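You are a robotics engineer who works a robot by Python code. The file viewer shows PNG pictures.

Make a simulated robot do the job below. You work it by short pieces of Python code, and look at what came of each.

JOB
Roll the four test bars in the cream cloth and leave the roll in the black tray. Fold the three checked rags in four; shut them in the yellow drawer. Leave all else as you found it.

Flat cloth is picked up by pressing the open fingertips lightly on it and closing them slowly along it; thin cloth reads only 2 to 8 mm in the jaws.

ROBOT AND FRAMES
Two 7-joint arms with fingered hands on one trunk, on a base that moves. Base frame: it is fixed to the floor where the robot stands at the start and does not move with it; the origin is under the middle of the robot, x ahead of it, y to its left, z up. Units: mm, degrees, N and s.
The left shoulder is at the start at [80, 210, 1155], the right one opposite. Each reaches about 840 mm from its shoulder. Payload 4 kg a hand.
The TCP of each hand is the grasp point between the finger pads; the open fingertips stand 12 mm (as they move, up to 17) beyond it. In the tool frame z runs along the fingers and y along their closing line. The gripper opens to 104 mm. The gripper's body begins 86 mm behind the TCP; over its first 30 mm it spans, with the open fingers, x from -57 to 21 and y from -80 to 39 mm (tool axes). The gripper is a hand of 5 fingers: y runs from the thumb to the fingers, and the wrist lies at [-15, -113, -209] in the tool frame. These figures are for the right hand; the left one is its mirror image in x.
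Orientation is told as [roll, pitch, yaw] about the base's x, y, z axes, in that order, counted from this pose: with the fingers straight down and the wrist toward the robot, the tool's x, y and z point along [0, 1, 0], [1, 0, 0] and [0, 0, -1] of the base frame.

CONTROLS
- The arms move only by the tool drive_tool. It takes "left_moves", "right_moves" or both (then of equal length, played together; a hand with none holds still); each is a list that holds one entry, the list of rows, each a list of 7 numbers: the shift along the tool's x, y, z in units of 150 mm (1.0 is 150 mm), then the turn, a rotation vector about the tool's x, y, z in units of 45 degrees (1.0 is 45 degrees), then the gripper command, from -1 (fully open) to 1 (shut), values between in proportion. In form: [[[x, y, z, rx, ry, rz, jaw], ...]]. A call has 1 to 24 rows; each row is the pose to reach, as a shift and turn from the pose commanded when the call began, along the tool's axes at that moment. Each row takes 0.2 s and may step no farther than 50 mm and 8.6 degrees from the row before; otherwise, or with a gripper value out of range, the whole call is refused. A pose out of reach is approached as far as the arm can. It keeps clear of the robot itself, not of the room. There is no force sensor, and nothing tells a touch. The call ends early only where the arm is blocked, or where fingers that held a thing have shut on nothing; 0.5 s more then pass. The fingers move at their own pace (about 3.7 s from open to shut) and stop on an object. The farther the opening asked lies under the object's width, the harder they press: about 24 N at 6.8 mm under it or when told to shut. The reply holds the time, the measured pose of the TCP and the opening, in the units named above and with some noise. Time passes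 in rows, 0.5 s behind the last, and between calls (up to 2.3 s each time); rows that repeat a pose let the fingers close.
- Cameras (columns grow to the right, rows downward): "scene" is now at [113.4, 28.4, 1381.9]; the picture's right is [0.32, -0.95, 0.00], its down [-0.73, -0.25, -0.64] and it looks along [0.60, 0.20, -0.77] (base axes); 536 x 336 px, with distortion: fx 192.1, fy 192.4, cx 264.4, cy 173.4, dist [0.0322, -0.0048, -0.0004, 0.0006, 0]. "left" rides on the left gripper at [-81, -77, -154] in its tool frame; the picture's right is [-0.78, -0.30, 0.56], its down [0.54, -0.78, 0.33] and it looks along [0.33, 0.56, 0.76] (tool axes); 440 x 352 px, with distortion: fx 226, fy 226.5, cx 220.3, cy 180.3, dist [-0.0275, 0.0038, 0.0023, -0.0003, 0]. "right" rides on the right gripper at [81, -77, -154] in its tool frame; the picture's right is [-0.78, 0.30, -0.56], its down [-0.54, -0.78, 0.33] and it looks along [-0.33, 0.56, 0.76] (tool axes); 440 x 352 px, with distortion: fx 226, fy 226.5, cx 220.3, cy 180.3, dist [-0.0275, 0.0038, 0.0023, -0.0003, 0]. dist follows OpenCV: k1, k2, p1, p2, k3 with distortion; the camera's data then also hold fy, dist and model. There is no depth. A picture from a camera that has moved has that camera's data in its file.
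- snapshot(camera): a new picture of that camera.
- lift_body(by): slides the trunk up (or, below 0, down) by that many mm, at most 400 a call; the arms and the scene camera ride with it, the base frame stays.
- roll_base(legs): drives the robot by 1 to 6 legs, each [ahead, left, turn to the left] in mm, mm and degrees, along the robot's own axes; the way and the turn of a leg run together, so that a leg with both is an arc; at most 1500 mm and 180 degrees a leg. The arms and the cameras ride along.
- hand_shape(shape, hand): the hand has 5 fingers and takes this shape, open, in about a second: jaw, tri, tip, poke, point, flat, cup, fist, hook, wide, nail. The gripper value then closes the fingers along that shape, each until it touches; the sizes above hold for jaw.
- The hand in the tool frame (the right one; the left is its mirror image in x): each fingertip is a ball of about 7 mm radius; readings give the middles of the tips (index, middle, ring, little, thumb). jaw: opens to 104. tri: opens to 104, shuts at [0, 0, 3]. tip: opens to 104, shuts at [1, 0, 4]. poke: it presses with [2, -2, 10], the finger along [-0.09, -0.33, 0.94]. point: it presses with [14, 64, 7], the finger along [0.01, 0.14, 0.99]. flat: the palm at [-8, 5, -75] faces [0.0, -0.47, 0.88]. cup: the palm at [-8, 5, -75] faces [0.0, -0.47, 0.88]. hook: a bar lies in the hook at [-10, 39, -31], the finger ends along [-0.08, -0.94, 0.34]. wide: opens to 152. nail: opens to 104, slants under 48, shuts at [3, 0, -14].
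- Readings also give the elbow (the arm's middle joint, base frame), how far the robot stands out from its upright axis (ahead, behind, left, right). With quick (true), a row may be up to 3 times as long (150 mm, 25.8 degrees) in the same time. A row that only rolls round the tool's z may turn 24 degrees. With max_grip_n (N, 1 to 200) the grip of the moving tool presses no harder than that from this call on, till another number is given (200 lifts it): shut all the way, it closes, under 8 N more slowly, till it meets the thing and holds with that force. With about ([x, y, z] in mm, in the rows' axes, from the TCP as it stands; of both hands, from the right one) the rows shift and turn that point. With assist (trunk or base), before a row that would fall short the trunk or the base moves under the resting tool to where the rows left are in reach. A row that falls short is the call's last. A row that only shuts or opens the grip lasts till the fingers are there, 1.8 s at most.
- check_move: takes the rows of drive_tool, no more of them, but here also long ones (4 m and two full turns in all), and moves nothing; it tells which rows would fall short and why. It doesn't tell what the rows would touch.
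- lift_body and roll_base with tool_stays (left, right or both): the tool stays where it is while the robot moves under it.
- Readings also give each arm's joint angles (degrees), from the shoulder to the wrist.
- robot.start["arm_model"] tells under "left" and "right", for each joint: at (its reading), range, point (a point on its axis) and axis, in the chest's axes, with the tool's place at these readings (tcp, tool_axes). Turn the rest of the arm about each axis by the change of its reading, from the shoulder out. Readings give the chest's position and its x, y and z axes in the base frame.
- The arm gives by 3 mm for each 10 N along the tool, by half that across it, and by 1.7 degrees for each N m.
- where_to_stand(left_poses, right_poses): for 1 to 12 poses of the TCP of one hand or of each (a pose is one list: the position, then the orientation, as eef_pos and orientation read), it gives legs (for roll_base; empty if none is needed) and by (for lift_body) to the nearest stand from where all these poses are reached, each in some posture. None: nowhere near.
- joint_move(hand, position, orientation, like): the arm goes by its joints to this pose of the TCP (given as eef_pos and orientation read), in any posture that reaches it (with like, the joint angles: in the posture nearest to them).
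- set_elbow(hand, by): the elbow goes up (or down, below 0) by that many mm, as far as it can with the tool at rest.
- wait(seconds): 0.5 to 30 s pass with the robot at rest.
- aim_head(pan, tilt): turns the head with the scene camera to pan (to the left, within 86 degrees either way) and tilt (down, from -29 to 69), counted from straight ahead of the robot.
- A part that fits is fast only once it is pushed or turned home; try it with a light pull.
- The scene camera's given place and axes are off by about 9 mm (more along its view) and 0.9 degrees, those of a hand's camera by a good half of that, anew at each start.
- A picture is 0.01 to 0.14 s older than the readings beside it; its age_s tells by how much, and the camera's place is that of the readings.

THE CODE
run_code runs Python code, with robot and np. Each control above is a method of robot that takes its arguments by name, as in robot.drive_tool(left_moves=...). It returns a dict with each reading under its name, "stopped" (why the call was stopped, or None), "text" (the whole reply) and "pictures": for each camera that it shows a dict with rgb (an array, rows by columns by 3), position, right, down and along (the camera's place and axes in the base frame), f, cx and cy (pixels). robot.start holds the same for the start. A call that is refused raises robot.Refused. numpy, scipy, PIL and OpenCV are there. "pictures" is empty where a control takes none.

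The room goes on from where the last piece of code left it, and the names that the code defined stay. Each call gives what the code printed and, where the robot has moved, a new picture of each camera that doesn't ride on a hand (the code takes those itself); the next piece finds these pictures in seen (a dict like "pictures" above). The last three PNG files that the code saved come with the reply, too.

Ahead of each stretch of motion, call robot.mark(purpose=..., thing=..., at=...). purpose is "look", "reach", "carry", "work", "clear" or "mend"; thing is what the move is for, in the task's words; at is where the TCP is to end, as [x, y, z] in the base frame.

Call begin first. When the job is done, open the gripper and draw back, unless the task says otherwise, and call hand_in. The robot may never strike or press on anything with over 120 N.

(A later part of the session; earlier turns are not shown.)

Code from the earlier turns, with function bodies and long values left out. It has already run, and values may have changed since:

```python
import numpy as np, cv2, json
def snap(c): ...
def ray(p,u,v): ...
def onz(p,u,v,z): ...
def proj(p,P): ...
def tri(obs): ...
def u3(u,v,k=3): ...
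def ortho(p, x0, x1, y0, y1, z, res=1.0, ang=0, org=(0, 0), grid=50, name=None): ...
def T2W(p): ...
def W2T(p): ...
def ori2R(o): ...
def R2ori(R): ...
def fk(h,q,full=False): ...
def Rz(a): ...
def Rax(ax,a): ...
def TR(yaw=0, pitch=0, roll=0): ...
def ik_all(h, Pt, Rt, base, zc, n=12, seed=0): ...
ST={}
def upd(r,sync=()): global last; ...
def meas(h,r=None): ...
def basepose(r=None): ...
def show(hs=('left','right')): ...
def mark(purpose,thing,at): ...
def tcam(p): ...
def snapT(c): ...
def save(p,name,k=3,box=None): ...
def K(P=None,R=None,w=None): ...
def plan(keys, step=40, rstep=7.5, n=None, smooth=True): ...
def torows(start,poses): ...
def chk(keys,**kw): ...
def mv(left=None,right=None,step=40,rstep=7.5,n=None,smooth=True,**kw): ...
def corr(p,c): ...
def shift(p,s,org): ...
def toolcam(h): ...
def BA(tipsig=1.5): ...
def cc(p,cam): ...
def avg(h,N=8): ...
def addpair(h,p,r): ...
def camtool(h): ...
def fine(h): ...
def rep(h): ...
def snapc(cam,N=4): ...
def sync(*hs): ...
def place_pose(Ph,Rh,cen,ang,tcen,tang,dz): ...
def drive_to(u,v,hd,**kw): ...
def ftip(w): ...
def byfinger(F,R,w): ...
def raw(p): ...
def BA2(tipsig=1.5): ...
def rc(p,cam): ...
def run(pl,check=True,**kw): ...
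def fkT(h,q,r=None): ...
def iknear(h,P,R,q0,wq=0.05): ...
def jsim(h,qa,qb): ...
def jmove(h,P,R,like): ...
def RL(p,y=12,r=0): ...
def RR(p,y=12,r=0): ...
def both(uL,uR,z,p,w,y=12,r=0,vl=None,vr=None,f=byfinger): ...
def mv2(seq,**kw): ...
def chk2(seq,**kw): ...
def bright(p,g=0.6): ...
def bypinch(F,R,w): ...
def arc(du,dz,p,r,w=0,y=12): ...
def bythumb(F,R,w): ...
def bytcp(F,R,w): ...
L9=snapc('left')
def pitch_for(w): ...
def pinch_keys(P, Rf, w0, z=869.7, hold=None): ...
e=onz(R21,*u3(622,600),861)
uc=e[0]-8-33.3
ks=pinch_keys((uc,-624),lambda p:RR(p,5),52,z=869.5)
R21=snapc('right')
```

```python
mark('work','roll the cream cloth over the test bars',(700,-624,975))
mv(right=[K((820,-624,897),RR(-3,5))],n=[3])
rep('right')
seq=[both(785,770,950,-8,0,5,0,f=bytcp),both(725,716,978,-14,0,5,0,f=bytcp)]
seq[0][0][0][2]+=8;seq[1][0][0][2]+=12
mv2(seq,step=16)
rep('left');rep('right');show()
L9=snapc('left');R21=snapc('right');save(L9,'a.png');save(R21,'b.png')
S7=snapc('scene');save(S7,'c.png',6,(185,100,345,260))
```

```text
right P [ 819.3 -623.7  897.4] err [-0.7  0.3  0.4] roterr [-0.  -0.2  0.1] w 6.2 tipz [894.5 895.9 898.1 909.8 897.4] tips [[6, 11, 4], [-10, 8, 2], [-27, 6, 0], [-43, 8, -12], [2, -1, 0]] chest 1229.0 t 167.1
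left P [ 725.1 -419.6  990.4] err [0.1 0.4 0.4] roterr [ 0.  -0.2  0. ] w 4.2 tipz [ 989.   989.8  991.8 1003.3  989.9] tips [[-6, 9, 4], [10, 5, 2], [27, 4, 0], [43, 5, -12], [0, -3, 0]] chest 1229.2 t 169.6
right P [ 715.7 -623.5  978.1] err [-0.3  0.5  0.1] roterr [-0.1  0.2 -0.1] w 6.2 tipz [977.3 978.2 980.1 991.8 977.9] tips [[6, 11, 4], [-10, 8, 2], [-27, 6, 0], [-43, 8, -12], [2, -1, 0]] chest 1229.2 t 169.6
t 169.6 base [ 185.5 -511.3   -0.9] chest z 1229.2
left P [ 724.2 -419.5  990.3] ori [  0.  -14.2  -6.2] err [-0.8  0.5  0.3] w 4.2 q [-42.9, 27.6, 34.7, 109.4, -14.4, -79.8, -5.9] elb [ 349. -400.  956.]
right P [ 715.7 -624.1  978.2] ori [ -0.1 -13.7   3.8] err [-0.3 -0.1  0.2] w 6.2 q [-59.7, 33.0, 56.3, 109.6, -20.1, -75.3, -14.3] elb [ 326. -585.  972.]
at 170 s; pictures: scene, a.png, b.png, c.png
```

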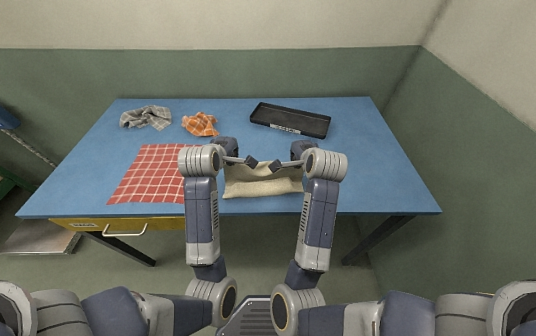

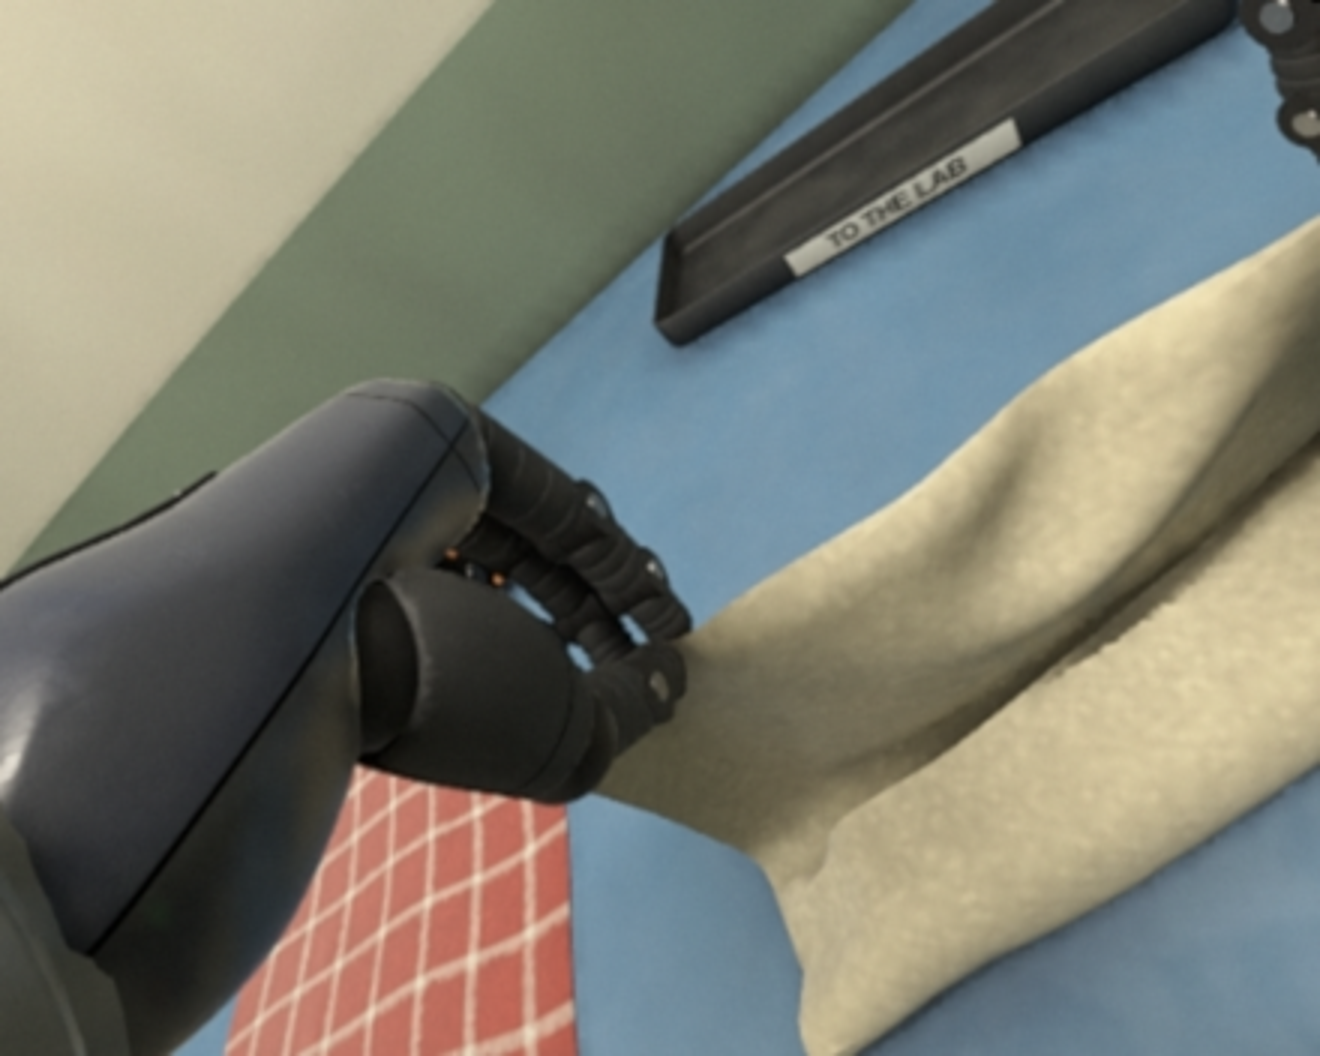

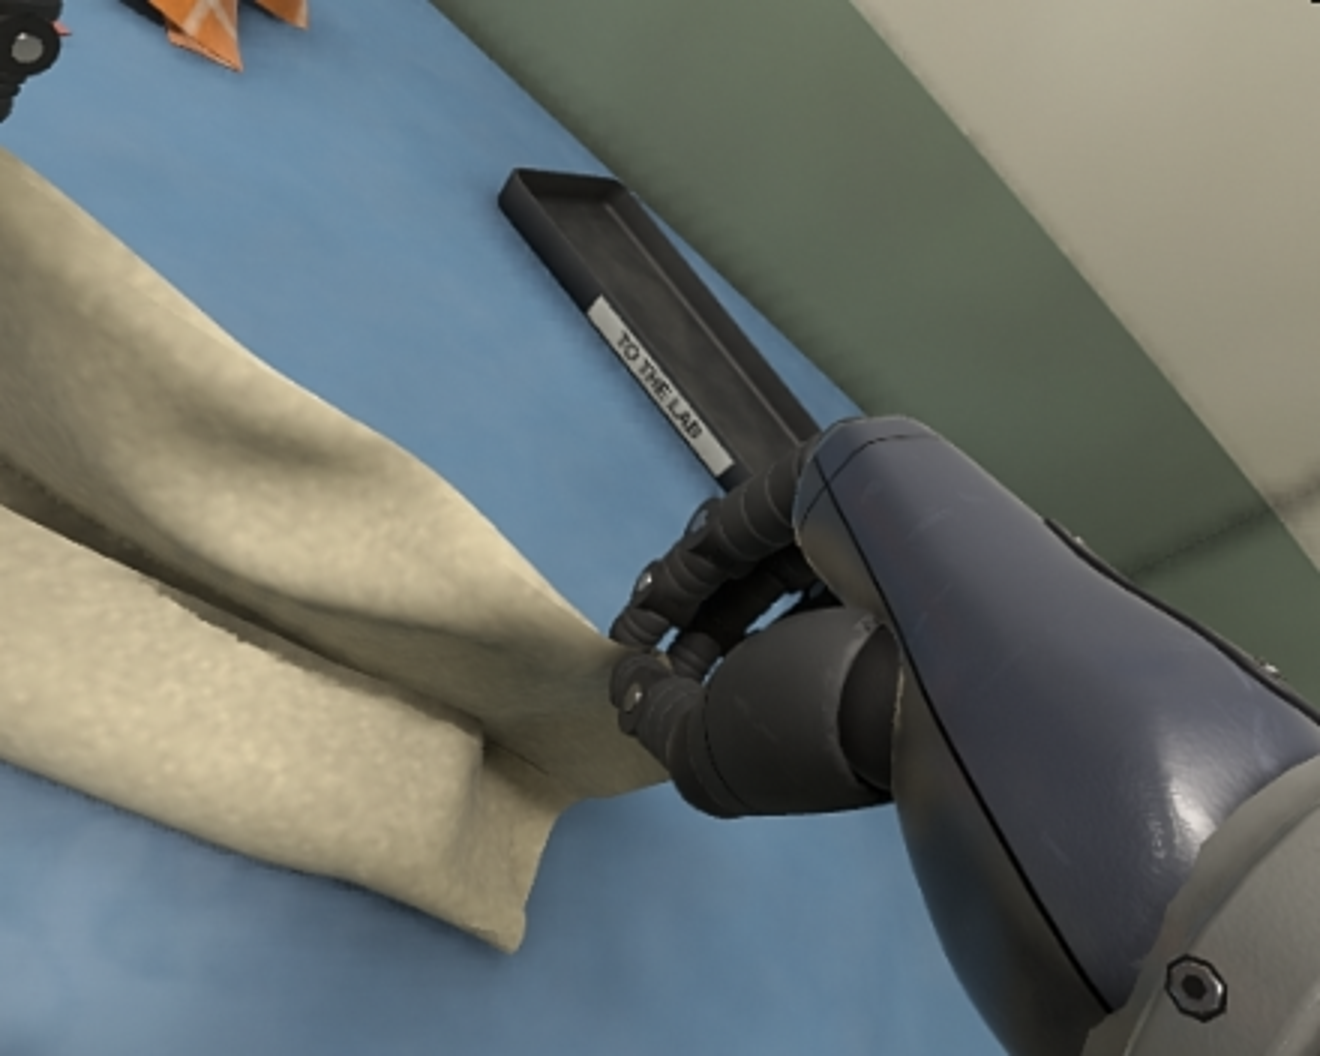

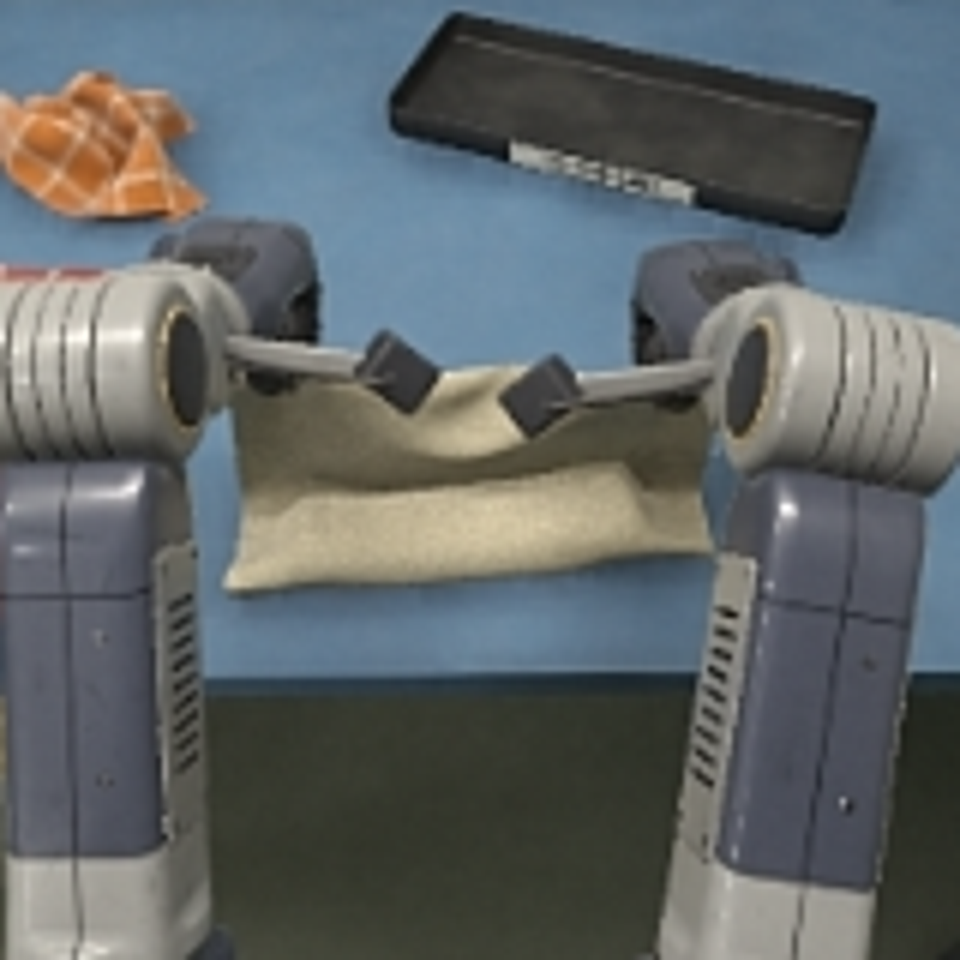

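```python
print('near',[onz(R21,*u3(*uv),870).round(0) for uv in [(0,757),(180,825),(350,882),(518,950)]],[onz(L9,*u3(*uv),870).round(0) for uv in [(845,1055),(1000,955),(1319,766)]])
print('hem',[onz(R21,*u3(*uv),884).round(0) for uv in [(0,505),(250,645),(483,735)]],[onz(L9,*u3(*uv),884).round(0) for uv in [(838,820),(1050,678),(1319,447)]])
print('hemR corner',tri([(R21,*u3(483,735)),(S7,185+625/6,100+462/6)]),'hemL',tri([(L9,*u3(838,820)),(S7,185+300/6,100+497/6)]))
print('foldR',tri([(R21,*u3(518,950)),(S7,185+712/6,100+552/6)]))
print('side lift',onz(R21,*u3(555,825),861).round(0),onz(L9,*u3(765,875),861).round(0))
```

```text
near [array([ 660., -503.,  870.]), array([ 665., -550.,  870.]), array([ 672., -601.,  870.]), array([ 676., -664.,  870.])] [array([ 654., -379.,  870.]), array([ 658., -437.,  870.]), array([ 662., -538.,  870.])]
hem [array([ 712., -456.,  884.]), array([ 714., -533.,  884.]), array([ 730., -616.,  884.])] [array([ 711., -414.,  884.]), array([ 714., -499.,  884.]), array([ 729., -605.,  884.])]
hemR corner (array([ 724.7, -613.3,  893.3]), [0.0, 0.0]) hemL (array([ 715.1, -411.2,  876.2]), [0.2, 0.2])
foldR (array([ 677.1, -665.3,  864.8]), [1.2, 1.2])
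side lift [ 725. -666.  861.] [ 719. -370.  861.]
at 170 s; pictures: none, as the robot has not moved
```

```python
kl=[K((690,-420,994),RL(-18,3)),K((640,-422,966),RL(-24,2)),K((603,-424,918),RL(-28,1)),K((594,-425,892),RL(-30,1))]
kr=[K((698,-628,977),RR(-18,8)),K((656,-630,955),RR(-24,9)),K((630,-631,916),RR(-28,10)),K((623,-632,892),RR(-30,10))]
mv(left=kl,right=kr,step=15)
rep('left');rep('right');show()
L9=snapc('left');R21=snapc('right');save(L9,'a.png');save(R21,'b.png')
S7=snapc('scene');save(S7,'c.png',6,(185,120,345,260))
```

```text
left P [ 593.5 -424.9  891.7] err [-0.5  0.1 -0.3] roterr [0.2 0.1 0.1] w 4.2 tipz [892.8 892.6 893.2 904.7 890.3] tips [[-6, 9, 4], [10, 5, 2], [27, 3, 0], [43, 5, -12], [0, -3, 0]] chest 1229.1 t 173.1
right P [ 622.3 -632.   891.8] err [-0.7 -0.  -0.2] roterr [ 0.2  0.3 -0. ] w 6.2 tipz [894.1 894.1 895.1 906.1 891.2] tips [[6, 11, 4], [-10, 8, 2], [-27, 6, 0], [-43, 8, -12], [2, -1, 0]] chest 1229.1 t 173.1
t 173.1 base [ 185.5 -511.3   -0.9] chest z 1229.1
left P [ 593.  -424.9  891.6] ori [  0.2 -29.9  -2.2] err [-1.   0.1 -0.4] w 4.2 q [-61.0, -25.0, 15.9, 120.2, -48.8, -53.5, 62.8] elb [ 193. -180.  966.]
right P [ 622.9 -632.1  892.1] ori [  0.3 -29.7   8.7] err [-0.1 -0.1  0.1] w 6.2 q [-70.7, -28.2, 36.1, 118.7, -28.3, -40.4, 49.8] elb [ 196. -868.  973.]
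at 173 s; pictures: scene, a.png, b.png, c.png
```

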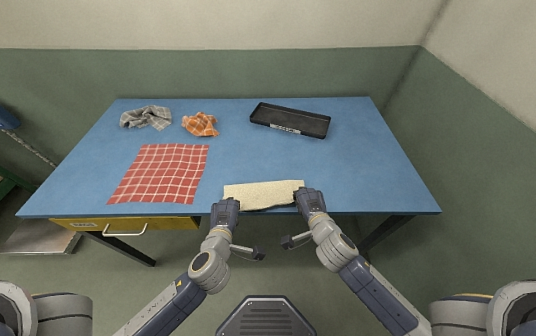

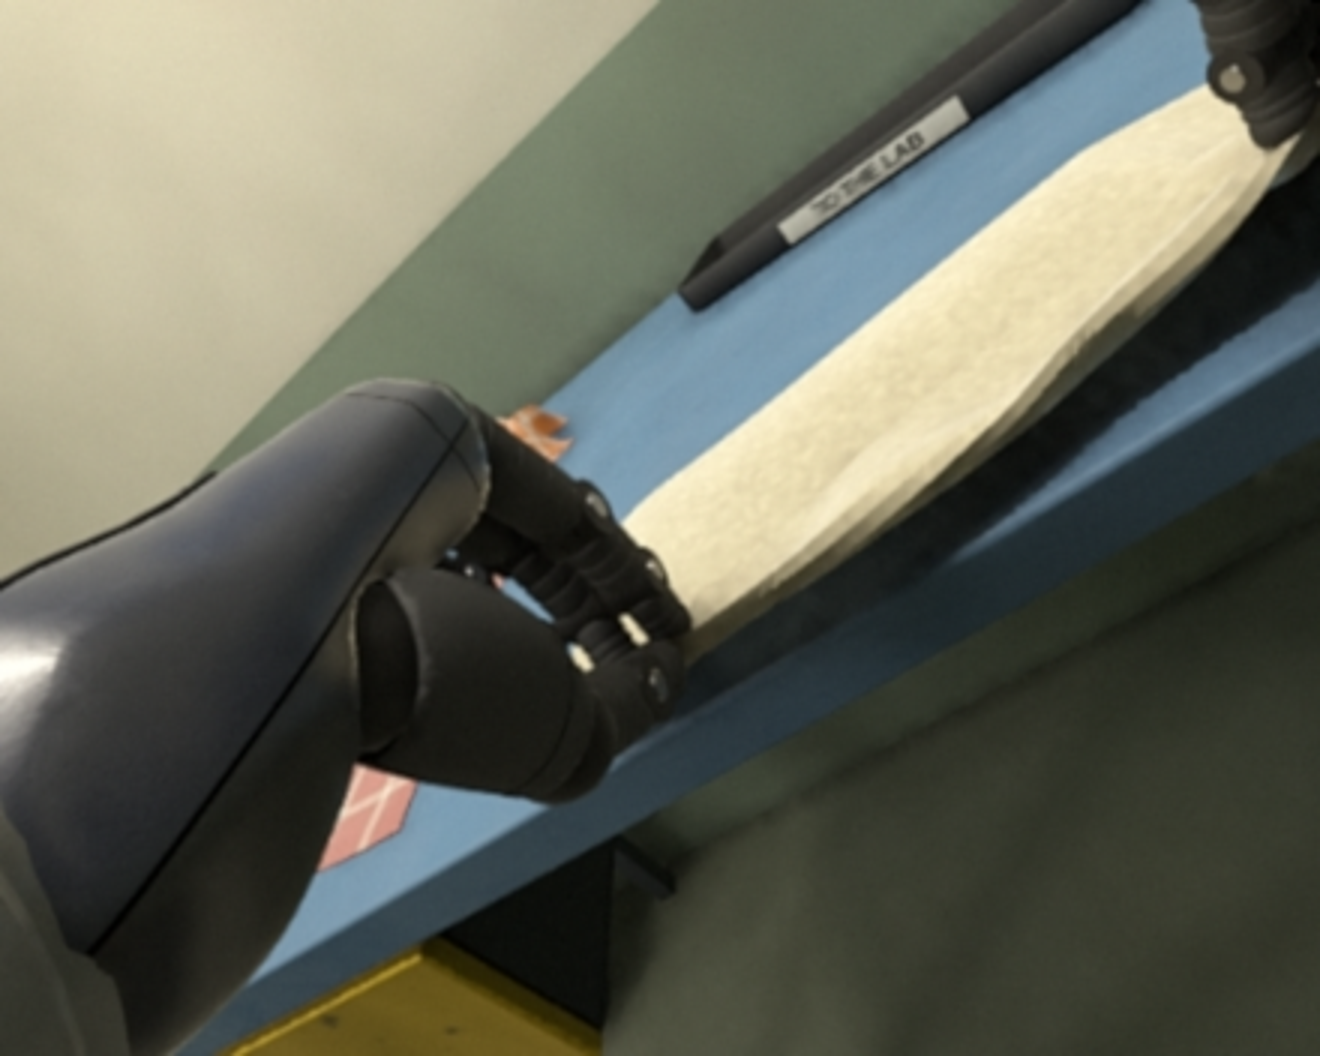

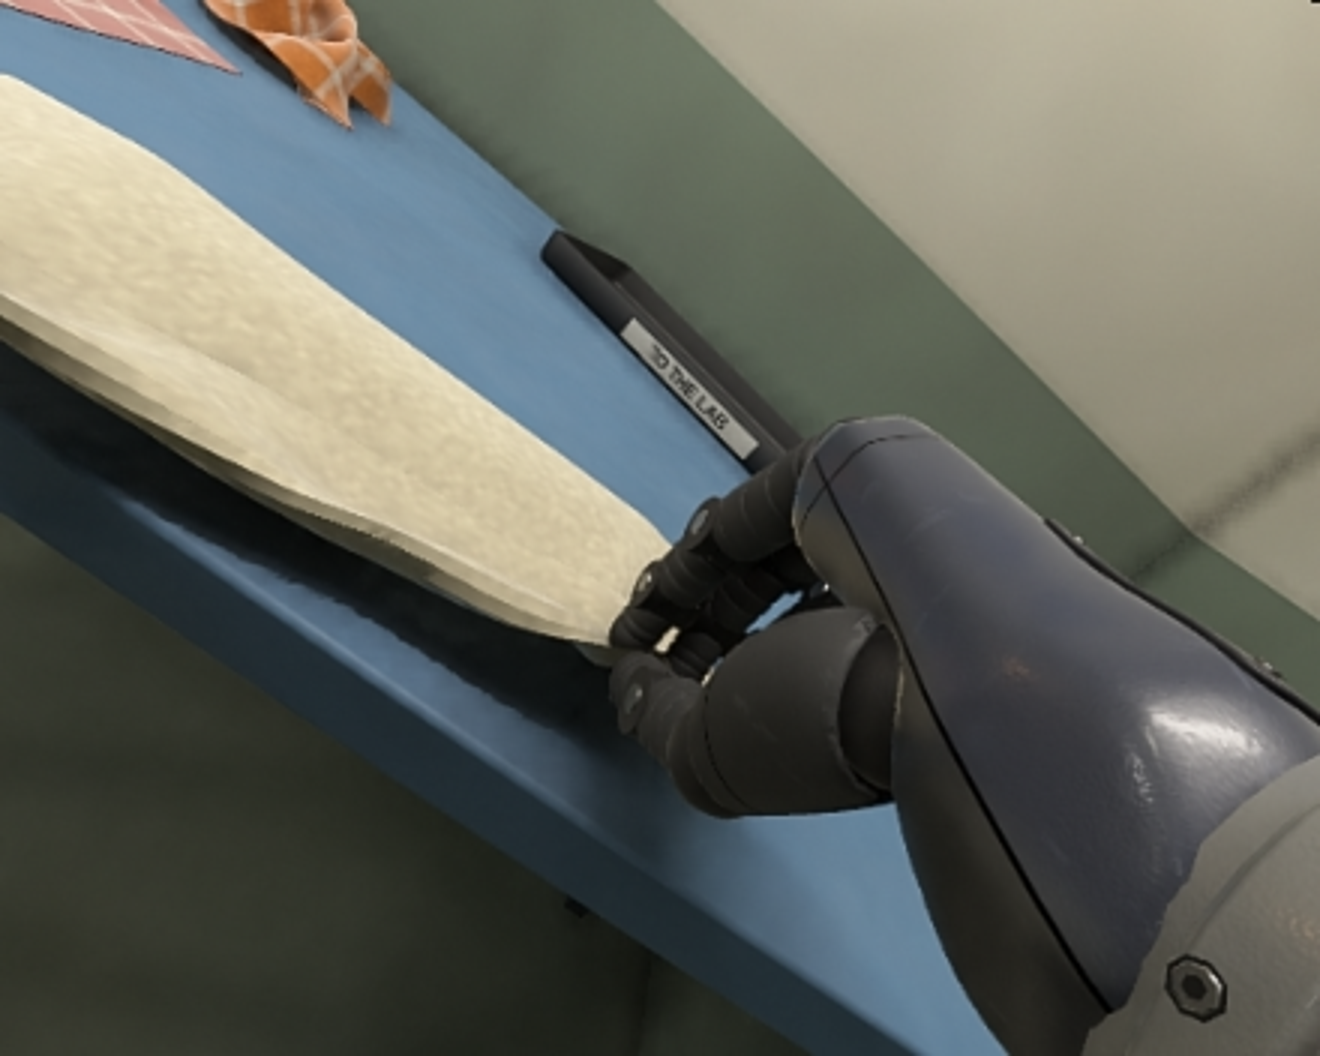

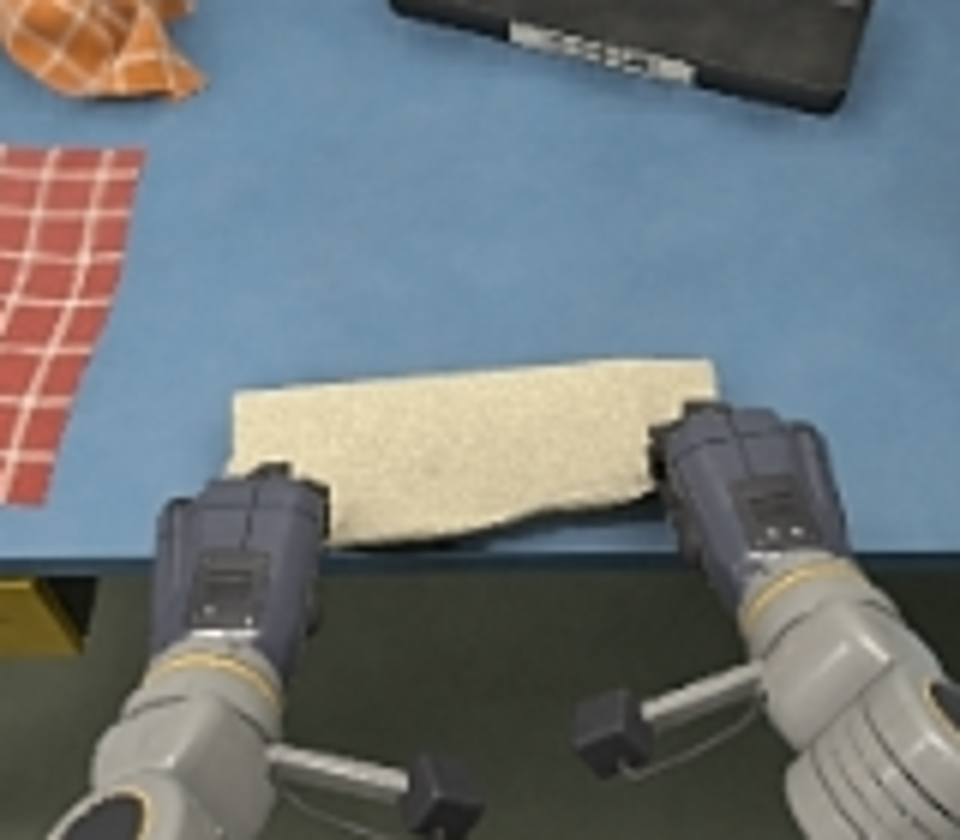

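```python
def sc(p,box,k,x,y,z): return onz(p,box[0]+(x+0.5)/k-0.5,box[1]+(y+0.5)/k-0.5,z).round(0)
B=(185,120,345,260)
print([sc(S7,B,6,x,y,885) for x,y in [(233,392),(320,383),(470,372),(610,359),(710,360)]])
mv(left=[K((586,-425,882))],right=[K((613,-633,882))],n=[3])
rep('left');rep('right')
S8=snapc('scene');save(S8,'c.png',6,B)
L9=snapc('left');R21=snapc('right');save(L9,'a.png');save(R21,'b.png')
```

```text
[array([ 700., -371.,  885.]), array([ 705., -424.,  885.]), array([ 711., -516.,  885.]), array([ 719., -603.,  885.]), array([ 717., -665.,  885.])]
left P [ 585.6 -425.   882.2] err [-0.4 -0.   0.2] roterr [0.2 0.1 0.1] w 4.2 tipz [883.4 883.2 883.8 895.2 880.9] tips [[-6, 9, 4], [10, 5, 2], [27, 3, 0], [43, 5, -12], [0, -3, 0]] chest 1229.1 t 174.3
right P [ 612.2 -632.8  881.9] err [-0.8  0.2 -0.1] roterr [ 0.2 -0.1  0. ] w 6.2 tipz [884.3 884.3 885.3 896.2 881.3] tips [[6, 11, 4], [-10, 8, 2], [-27, 6, 0], [-43, 8, -12], [2, -1, 0]] chest 1229.1 t 174.3
at 174 s; pictures: scene, c.png, a.png, b.png
```

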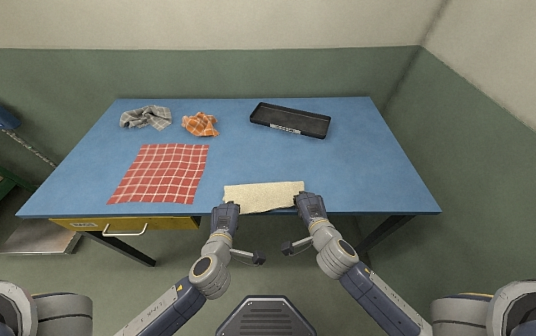

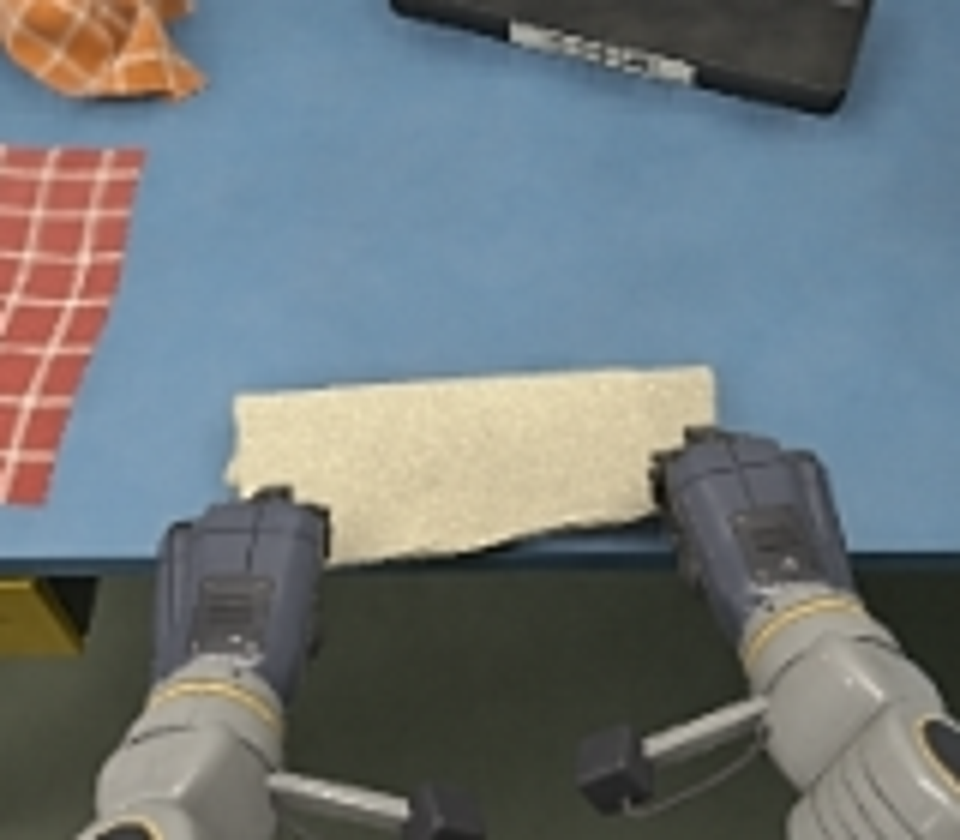

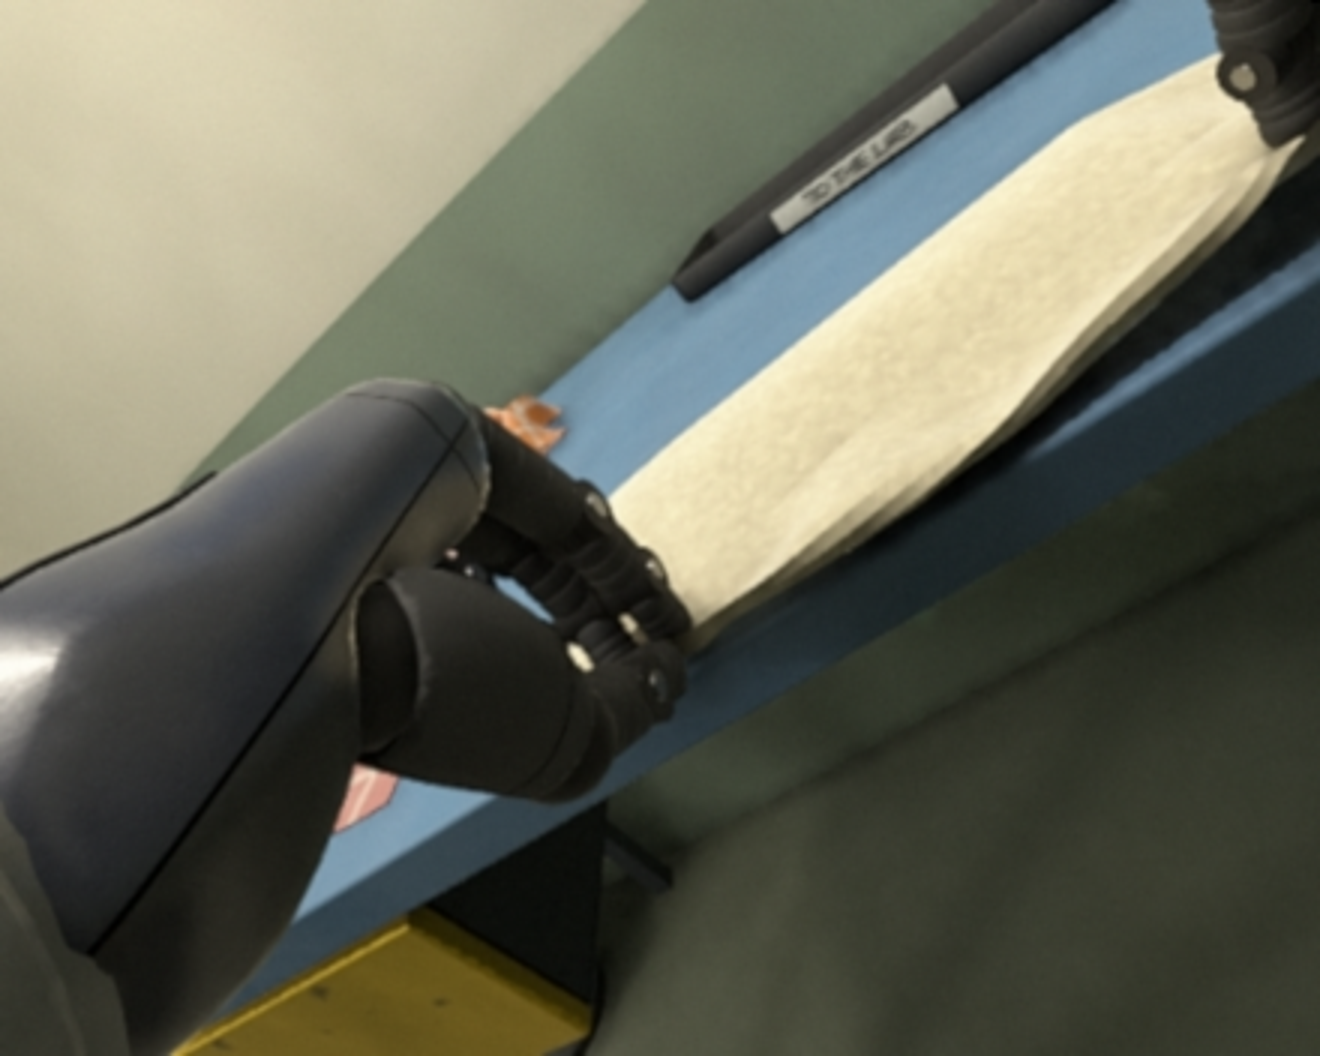

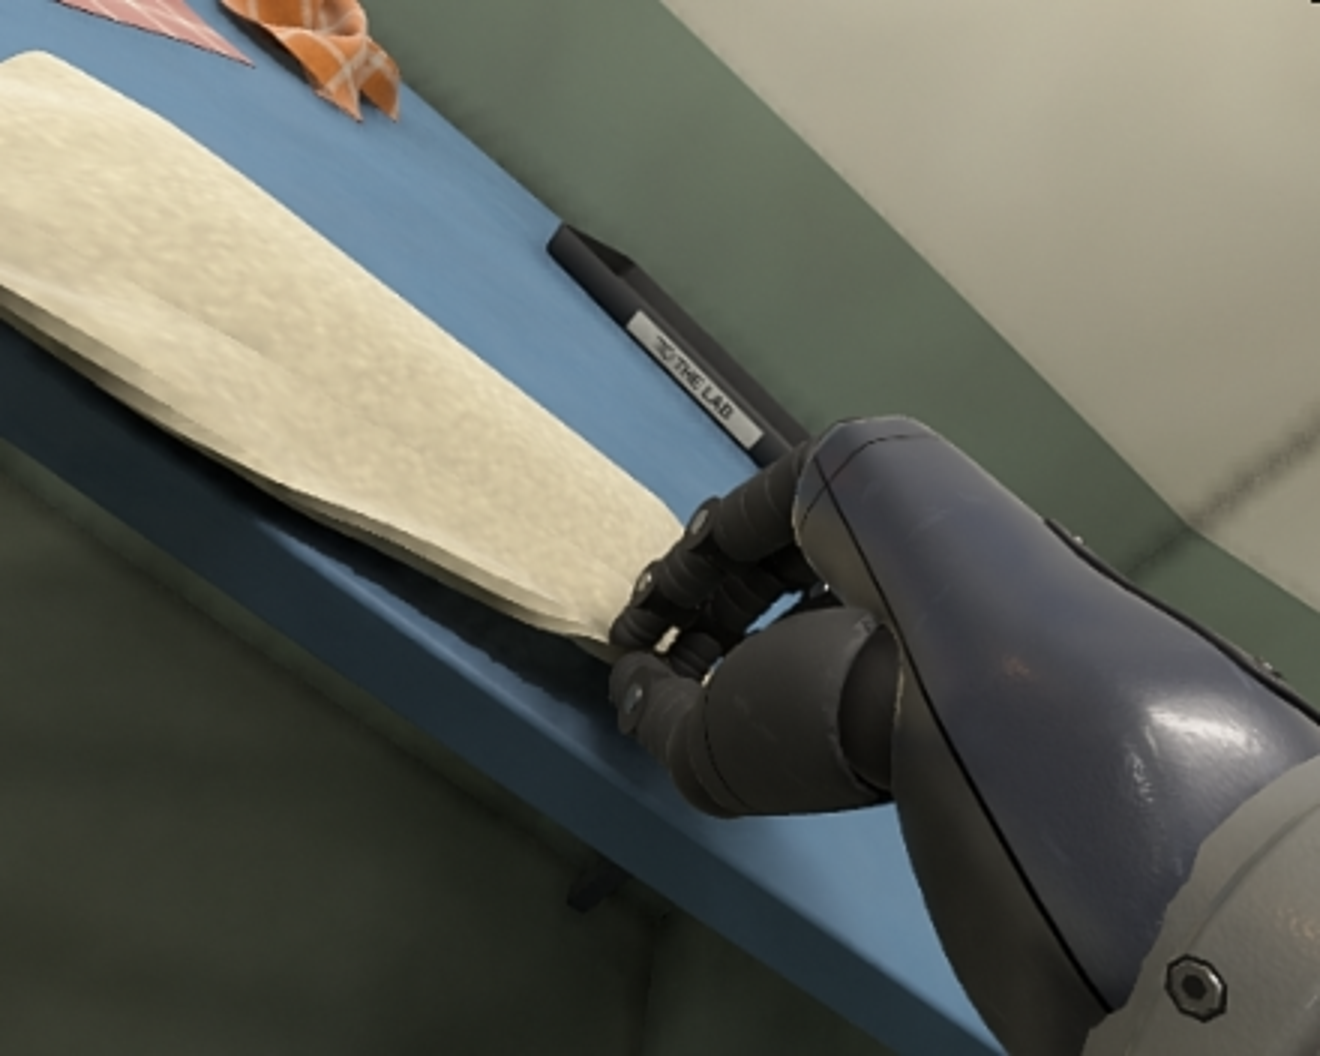

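```python
mark('clear','tail of the cream cloth',(600,-625,945))
def ko(h,d,w,R=None):
    return K(ST[h][0]+d,R,w)
kl=[ko('left',[4,0,5],22),ko('left',[-22,0,10],36),K((590,-415,950),RL(-15,5),60)]
kr=[ko('right',[4,0,5],22),ko('right',[-22,0,10],36),K((605,-625,950),RR(-15,10),60)]
mv(left=kl,right=kr,n=[4,3,5])
rep('left');rep('right');show()
S8=snapc('scene');save(S8,'c.png',6,B)
L9=snapc('left');R21=snapc('right');save(L9,'a.png');save(R21,'b.png')
```

```text
left P [ 589.2 -415.   950.3] err [-0.8  0.   0.3] roterr [-0.1  0.   0.1] w 59.4 tipz [955.8 956.6 960.  971.5 937.7] tips [[-6, 37, 4], [11, 37, 3], [28, 37, 0], [43, 39, -12], [1, -38, 3]] chest 1229.0 t 177.3
right P [ 604.  -624.9  950.5] err [-1.   0.1  0.5] roterr [ 0.1 -0.  -0. ] w 60.1 tipz [956.7 955.8 959.9 972.3 937.5] tips [[6, 38, 4], [-11, 37, 4], [-28, 37, 0], [-42, 40, -12], [0, -38, 3]] chest 1229.0 t 177.3
t 177.3 base [ 185.5 -511.3   -0.9] chest z 1229.0
left P [ 588.5 -414.9  950. ] ori [ -0.1 -15.   -6. ] err [-1.5  0.1 -0. ] w 59.4 q [-57.6, -8.2, 30.6, 132.2, -14.9, -76.5, 21.0] elb [ 227. -260.  935.]
right P [ 604.6 -625.1  950.7] ori [  0.1 -15.    8.7] err [-0.4 -0.1  0.7] w 60.1 q [-79.2, -6.4, 57.3, 129.4, -6.6, -75.2, 13.7] elb [ 235. -765.  932.]
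at 177 s; pictures: scene, c.png, a.png, b.png
```

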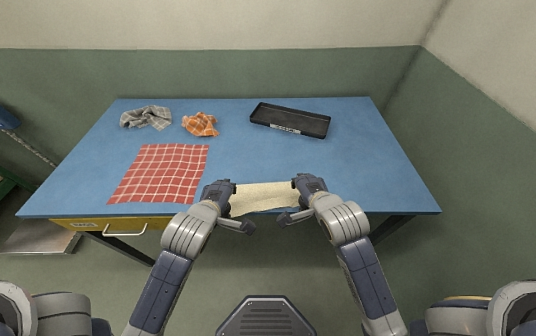

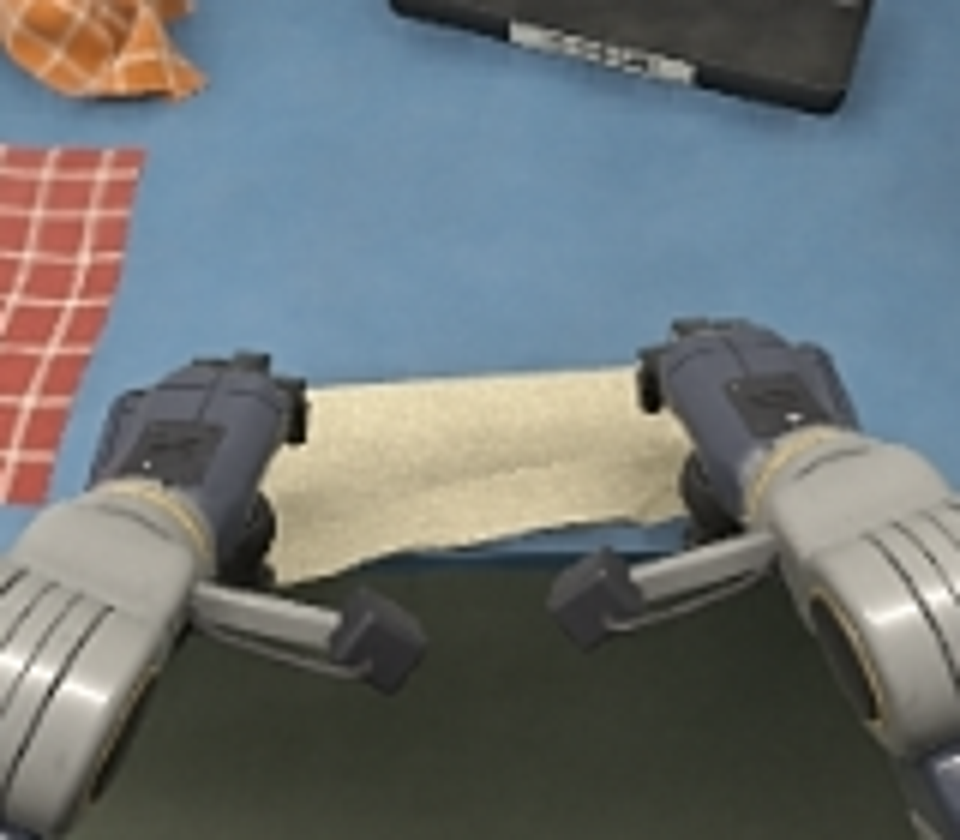

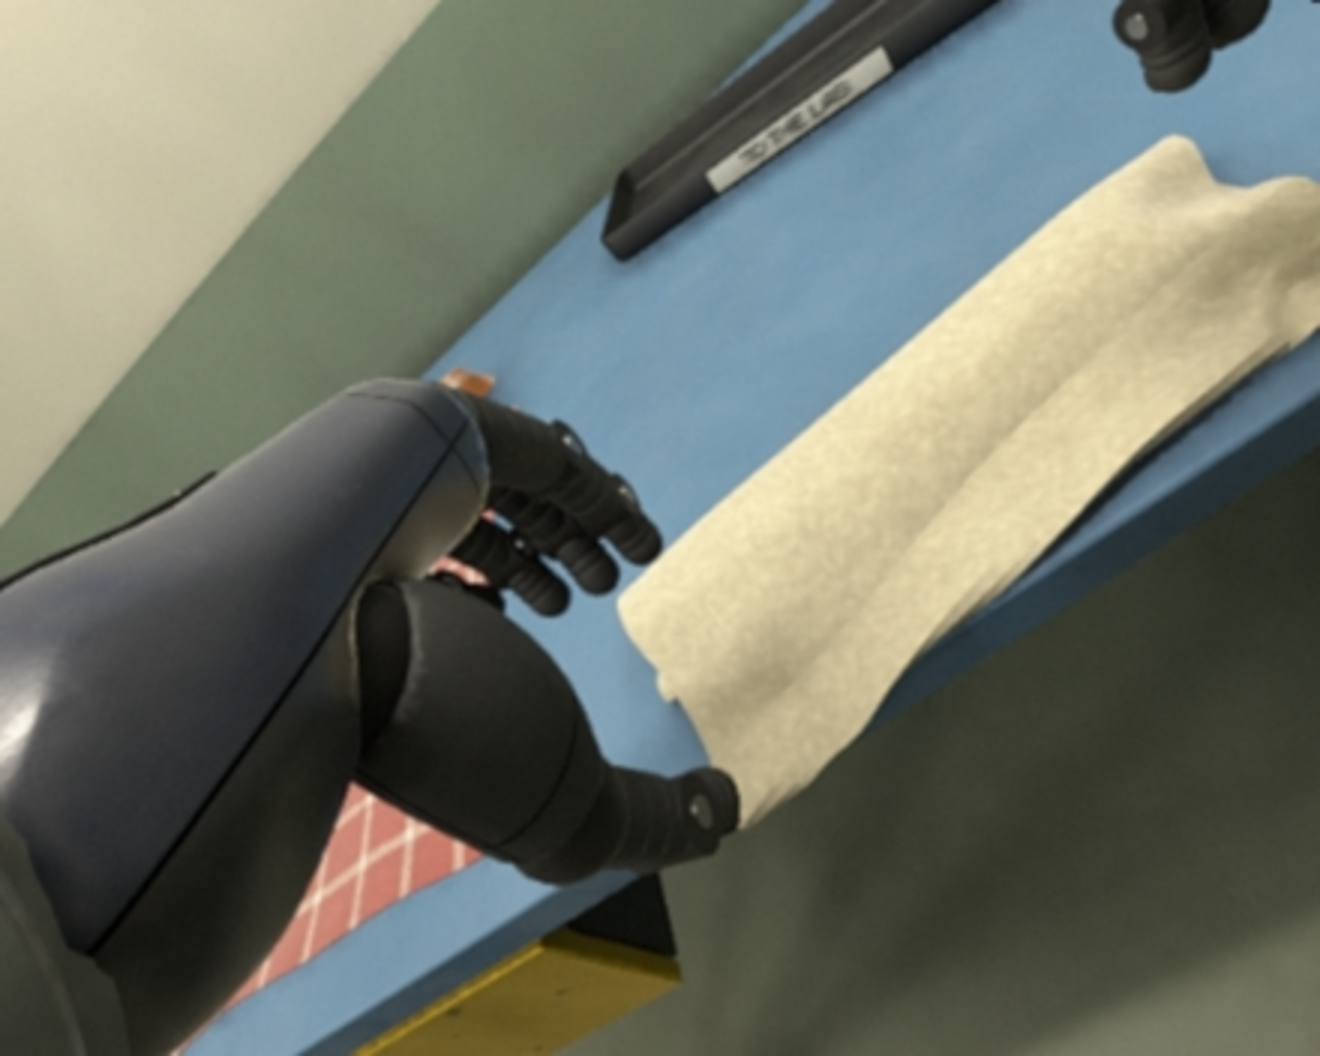

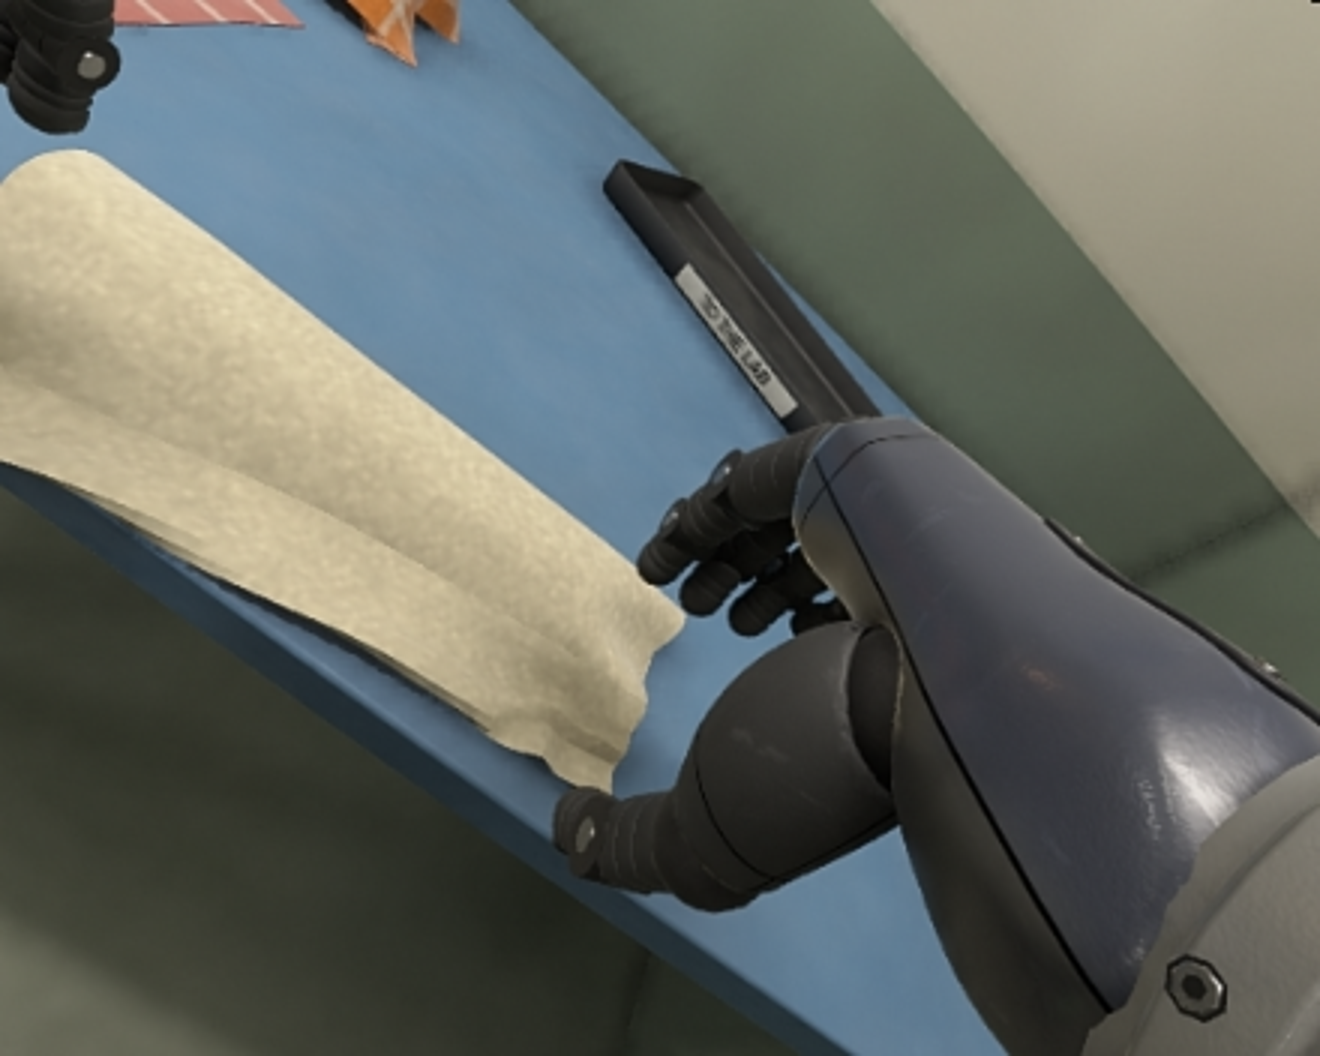

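```python
print([sc(S8,B,6,x,y,885) for x,y in [(320,387),(470,377),(610,368)]],[sc(S8,B,6,x,y,868) for x,y in [(390,495),(470,478),(590,458)]],[sc(S8,B,6,x,y,864) for x,y in [(300,580),(470,545),(600,520)]])
sync('left','right')
mark('reach','cloth roll with the test bars',(685,-514,874))
Rg=TR(4.2,-1)
mv(left=[K((585,-330,965),RL(-10,0),60),K((580,-270,975),RL(-10,-5),60),K()],right=[K((660,-560,940),TR(6,-6),66),K((685,-514,910),Rg,68),K((685,-514,874))],n=[4,3,5])
rep('right');show()
R21=snapc('right');save(R21,'b.png')
```

```text
[array([ 702., -424.,  885.]), array([ 707., -516.,  885.]), array([ 712., -602.,  885.])] [array([ 636., -468.,  868.]), array([ 646., -515.,  868.]), array([ 658., -587.,  868.])] [array([ 585., -419.,  864.]), array([ 604., -514.,  864.]), array([ 619., -590.,  864.])]
right P [ 685.5 -513.6  873.4] err [ 0.5  0.4 -0.6] roterr [-0.1 -0.   0.1] w 68.6 tipz [870.  869.8 874.3 886.4 869.7] tips [[7, 41, 4], [-11, 41, 4], [-28, 42, 0], [-43, 43, -12], [0, -41, 3]] chest 1229.5 t 180.3
t 180.3 base [ 185.5 -511.3   -0.9] chest z 1229.5
left P [ 580.1 -269.8  974.7] ori [-0.1 -9.9  3.7] err [ 0.1  0.2 -0.3] w 59.4 q [-37.1, -0.8, 51.7, 137.3, 7.8, -90.2, -6.4] elb [ 244. -308.  930.]
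right P [ 686.1 -513.8  873.7] ori [-0.1 -1.   4.4] err [ 1.1  0.2 -0.3] w 68.6 q [-71.7, 31.6, 55.3, 91.6, -31.3, -70.9, 6.3] elb [ 293. -581.  968.]
at 180 s; pictures: scene, b.png
```

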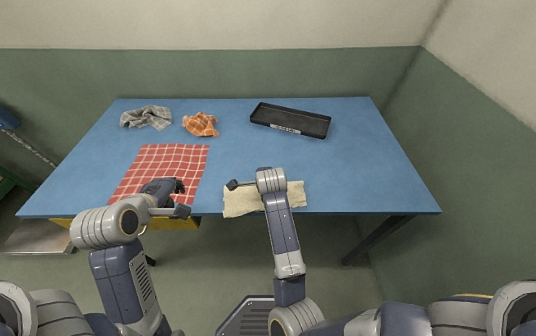

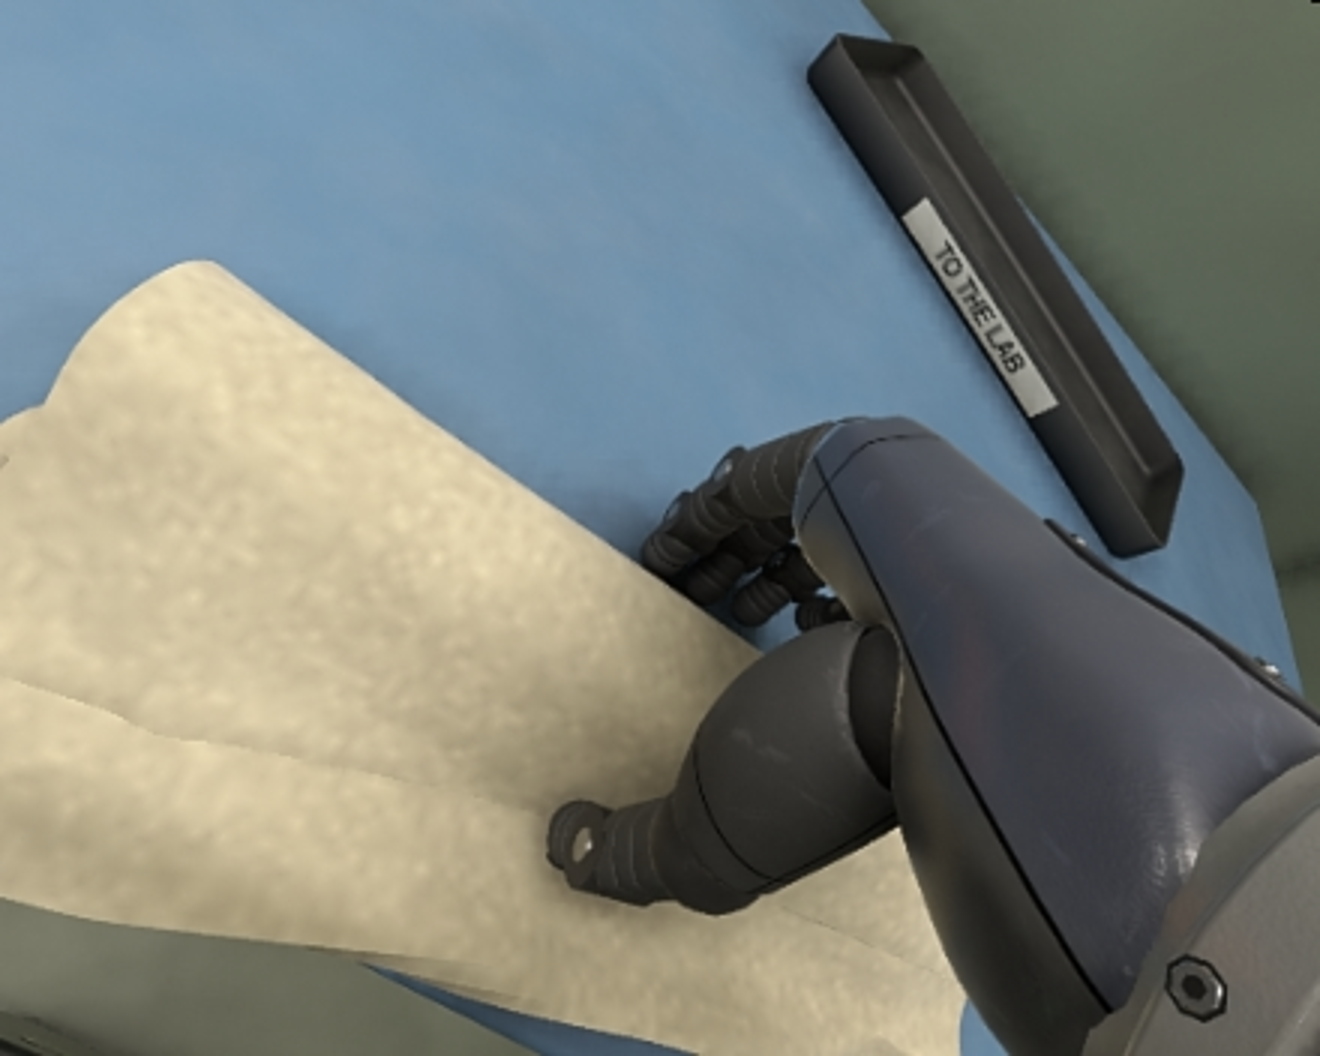

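```python
mv(right=[K((685,-514,875.5),None,60),K(w=40),K(w=0)],n=[1,4,1],max_grip_n=16)
rep('right')
R21=snapc('right');save(R21,'b.png')
```

```text
right P [ 685.7 -513.8  875.6] err [0.7 0.2 0.1] roterr [-0.2 -0.   0.2] w 31.7 tipz [872.2 871.2 875.4 888.1 872.5] tips [[6, 24, 4], [-11, 25, 5], [-28, 23, 1], [-43, 22, -12], [1, -18, 3]] chest 1229.5 t 182.6
at 183 s; pictures: scene, b.png
```

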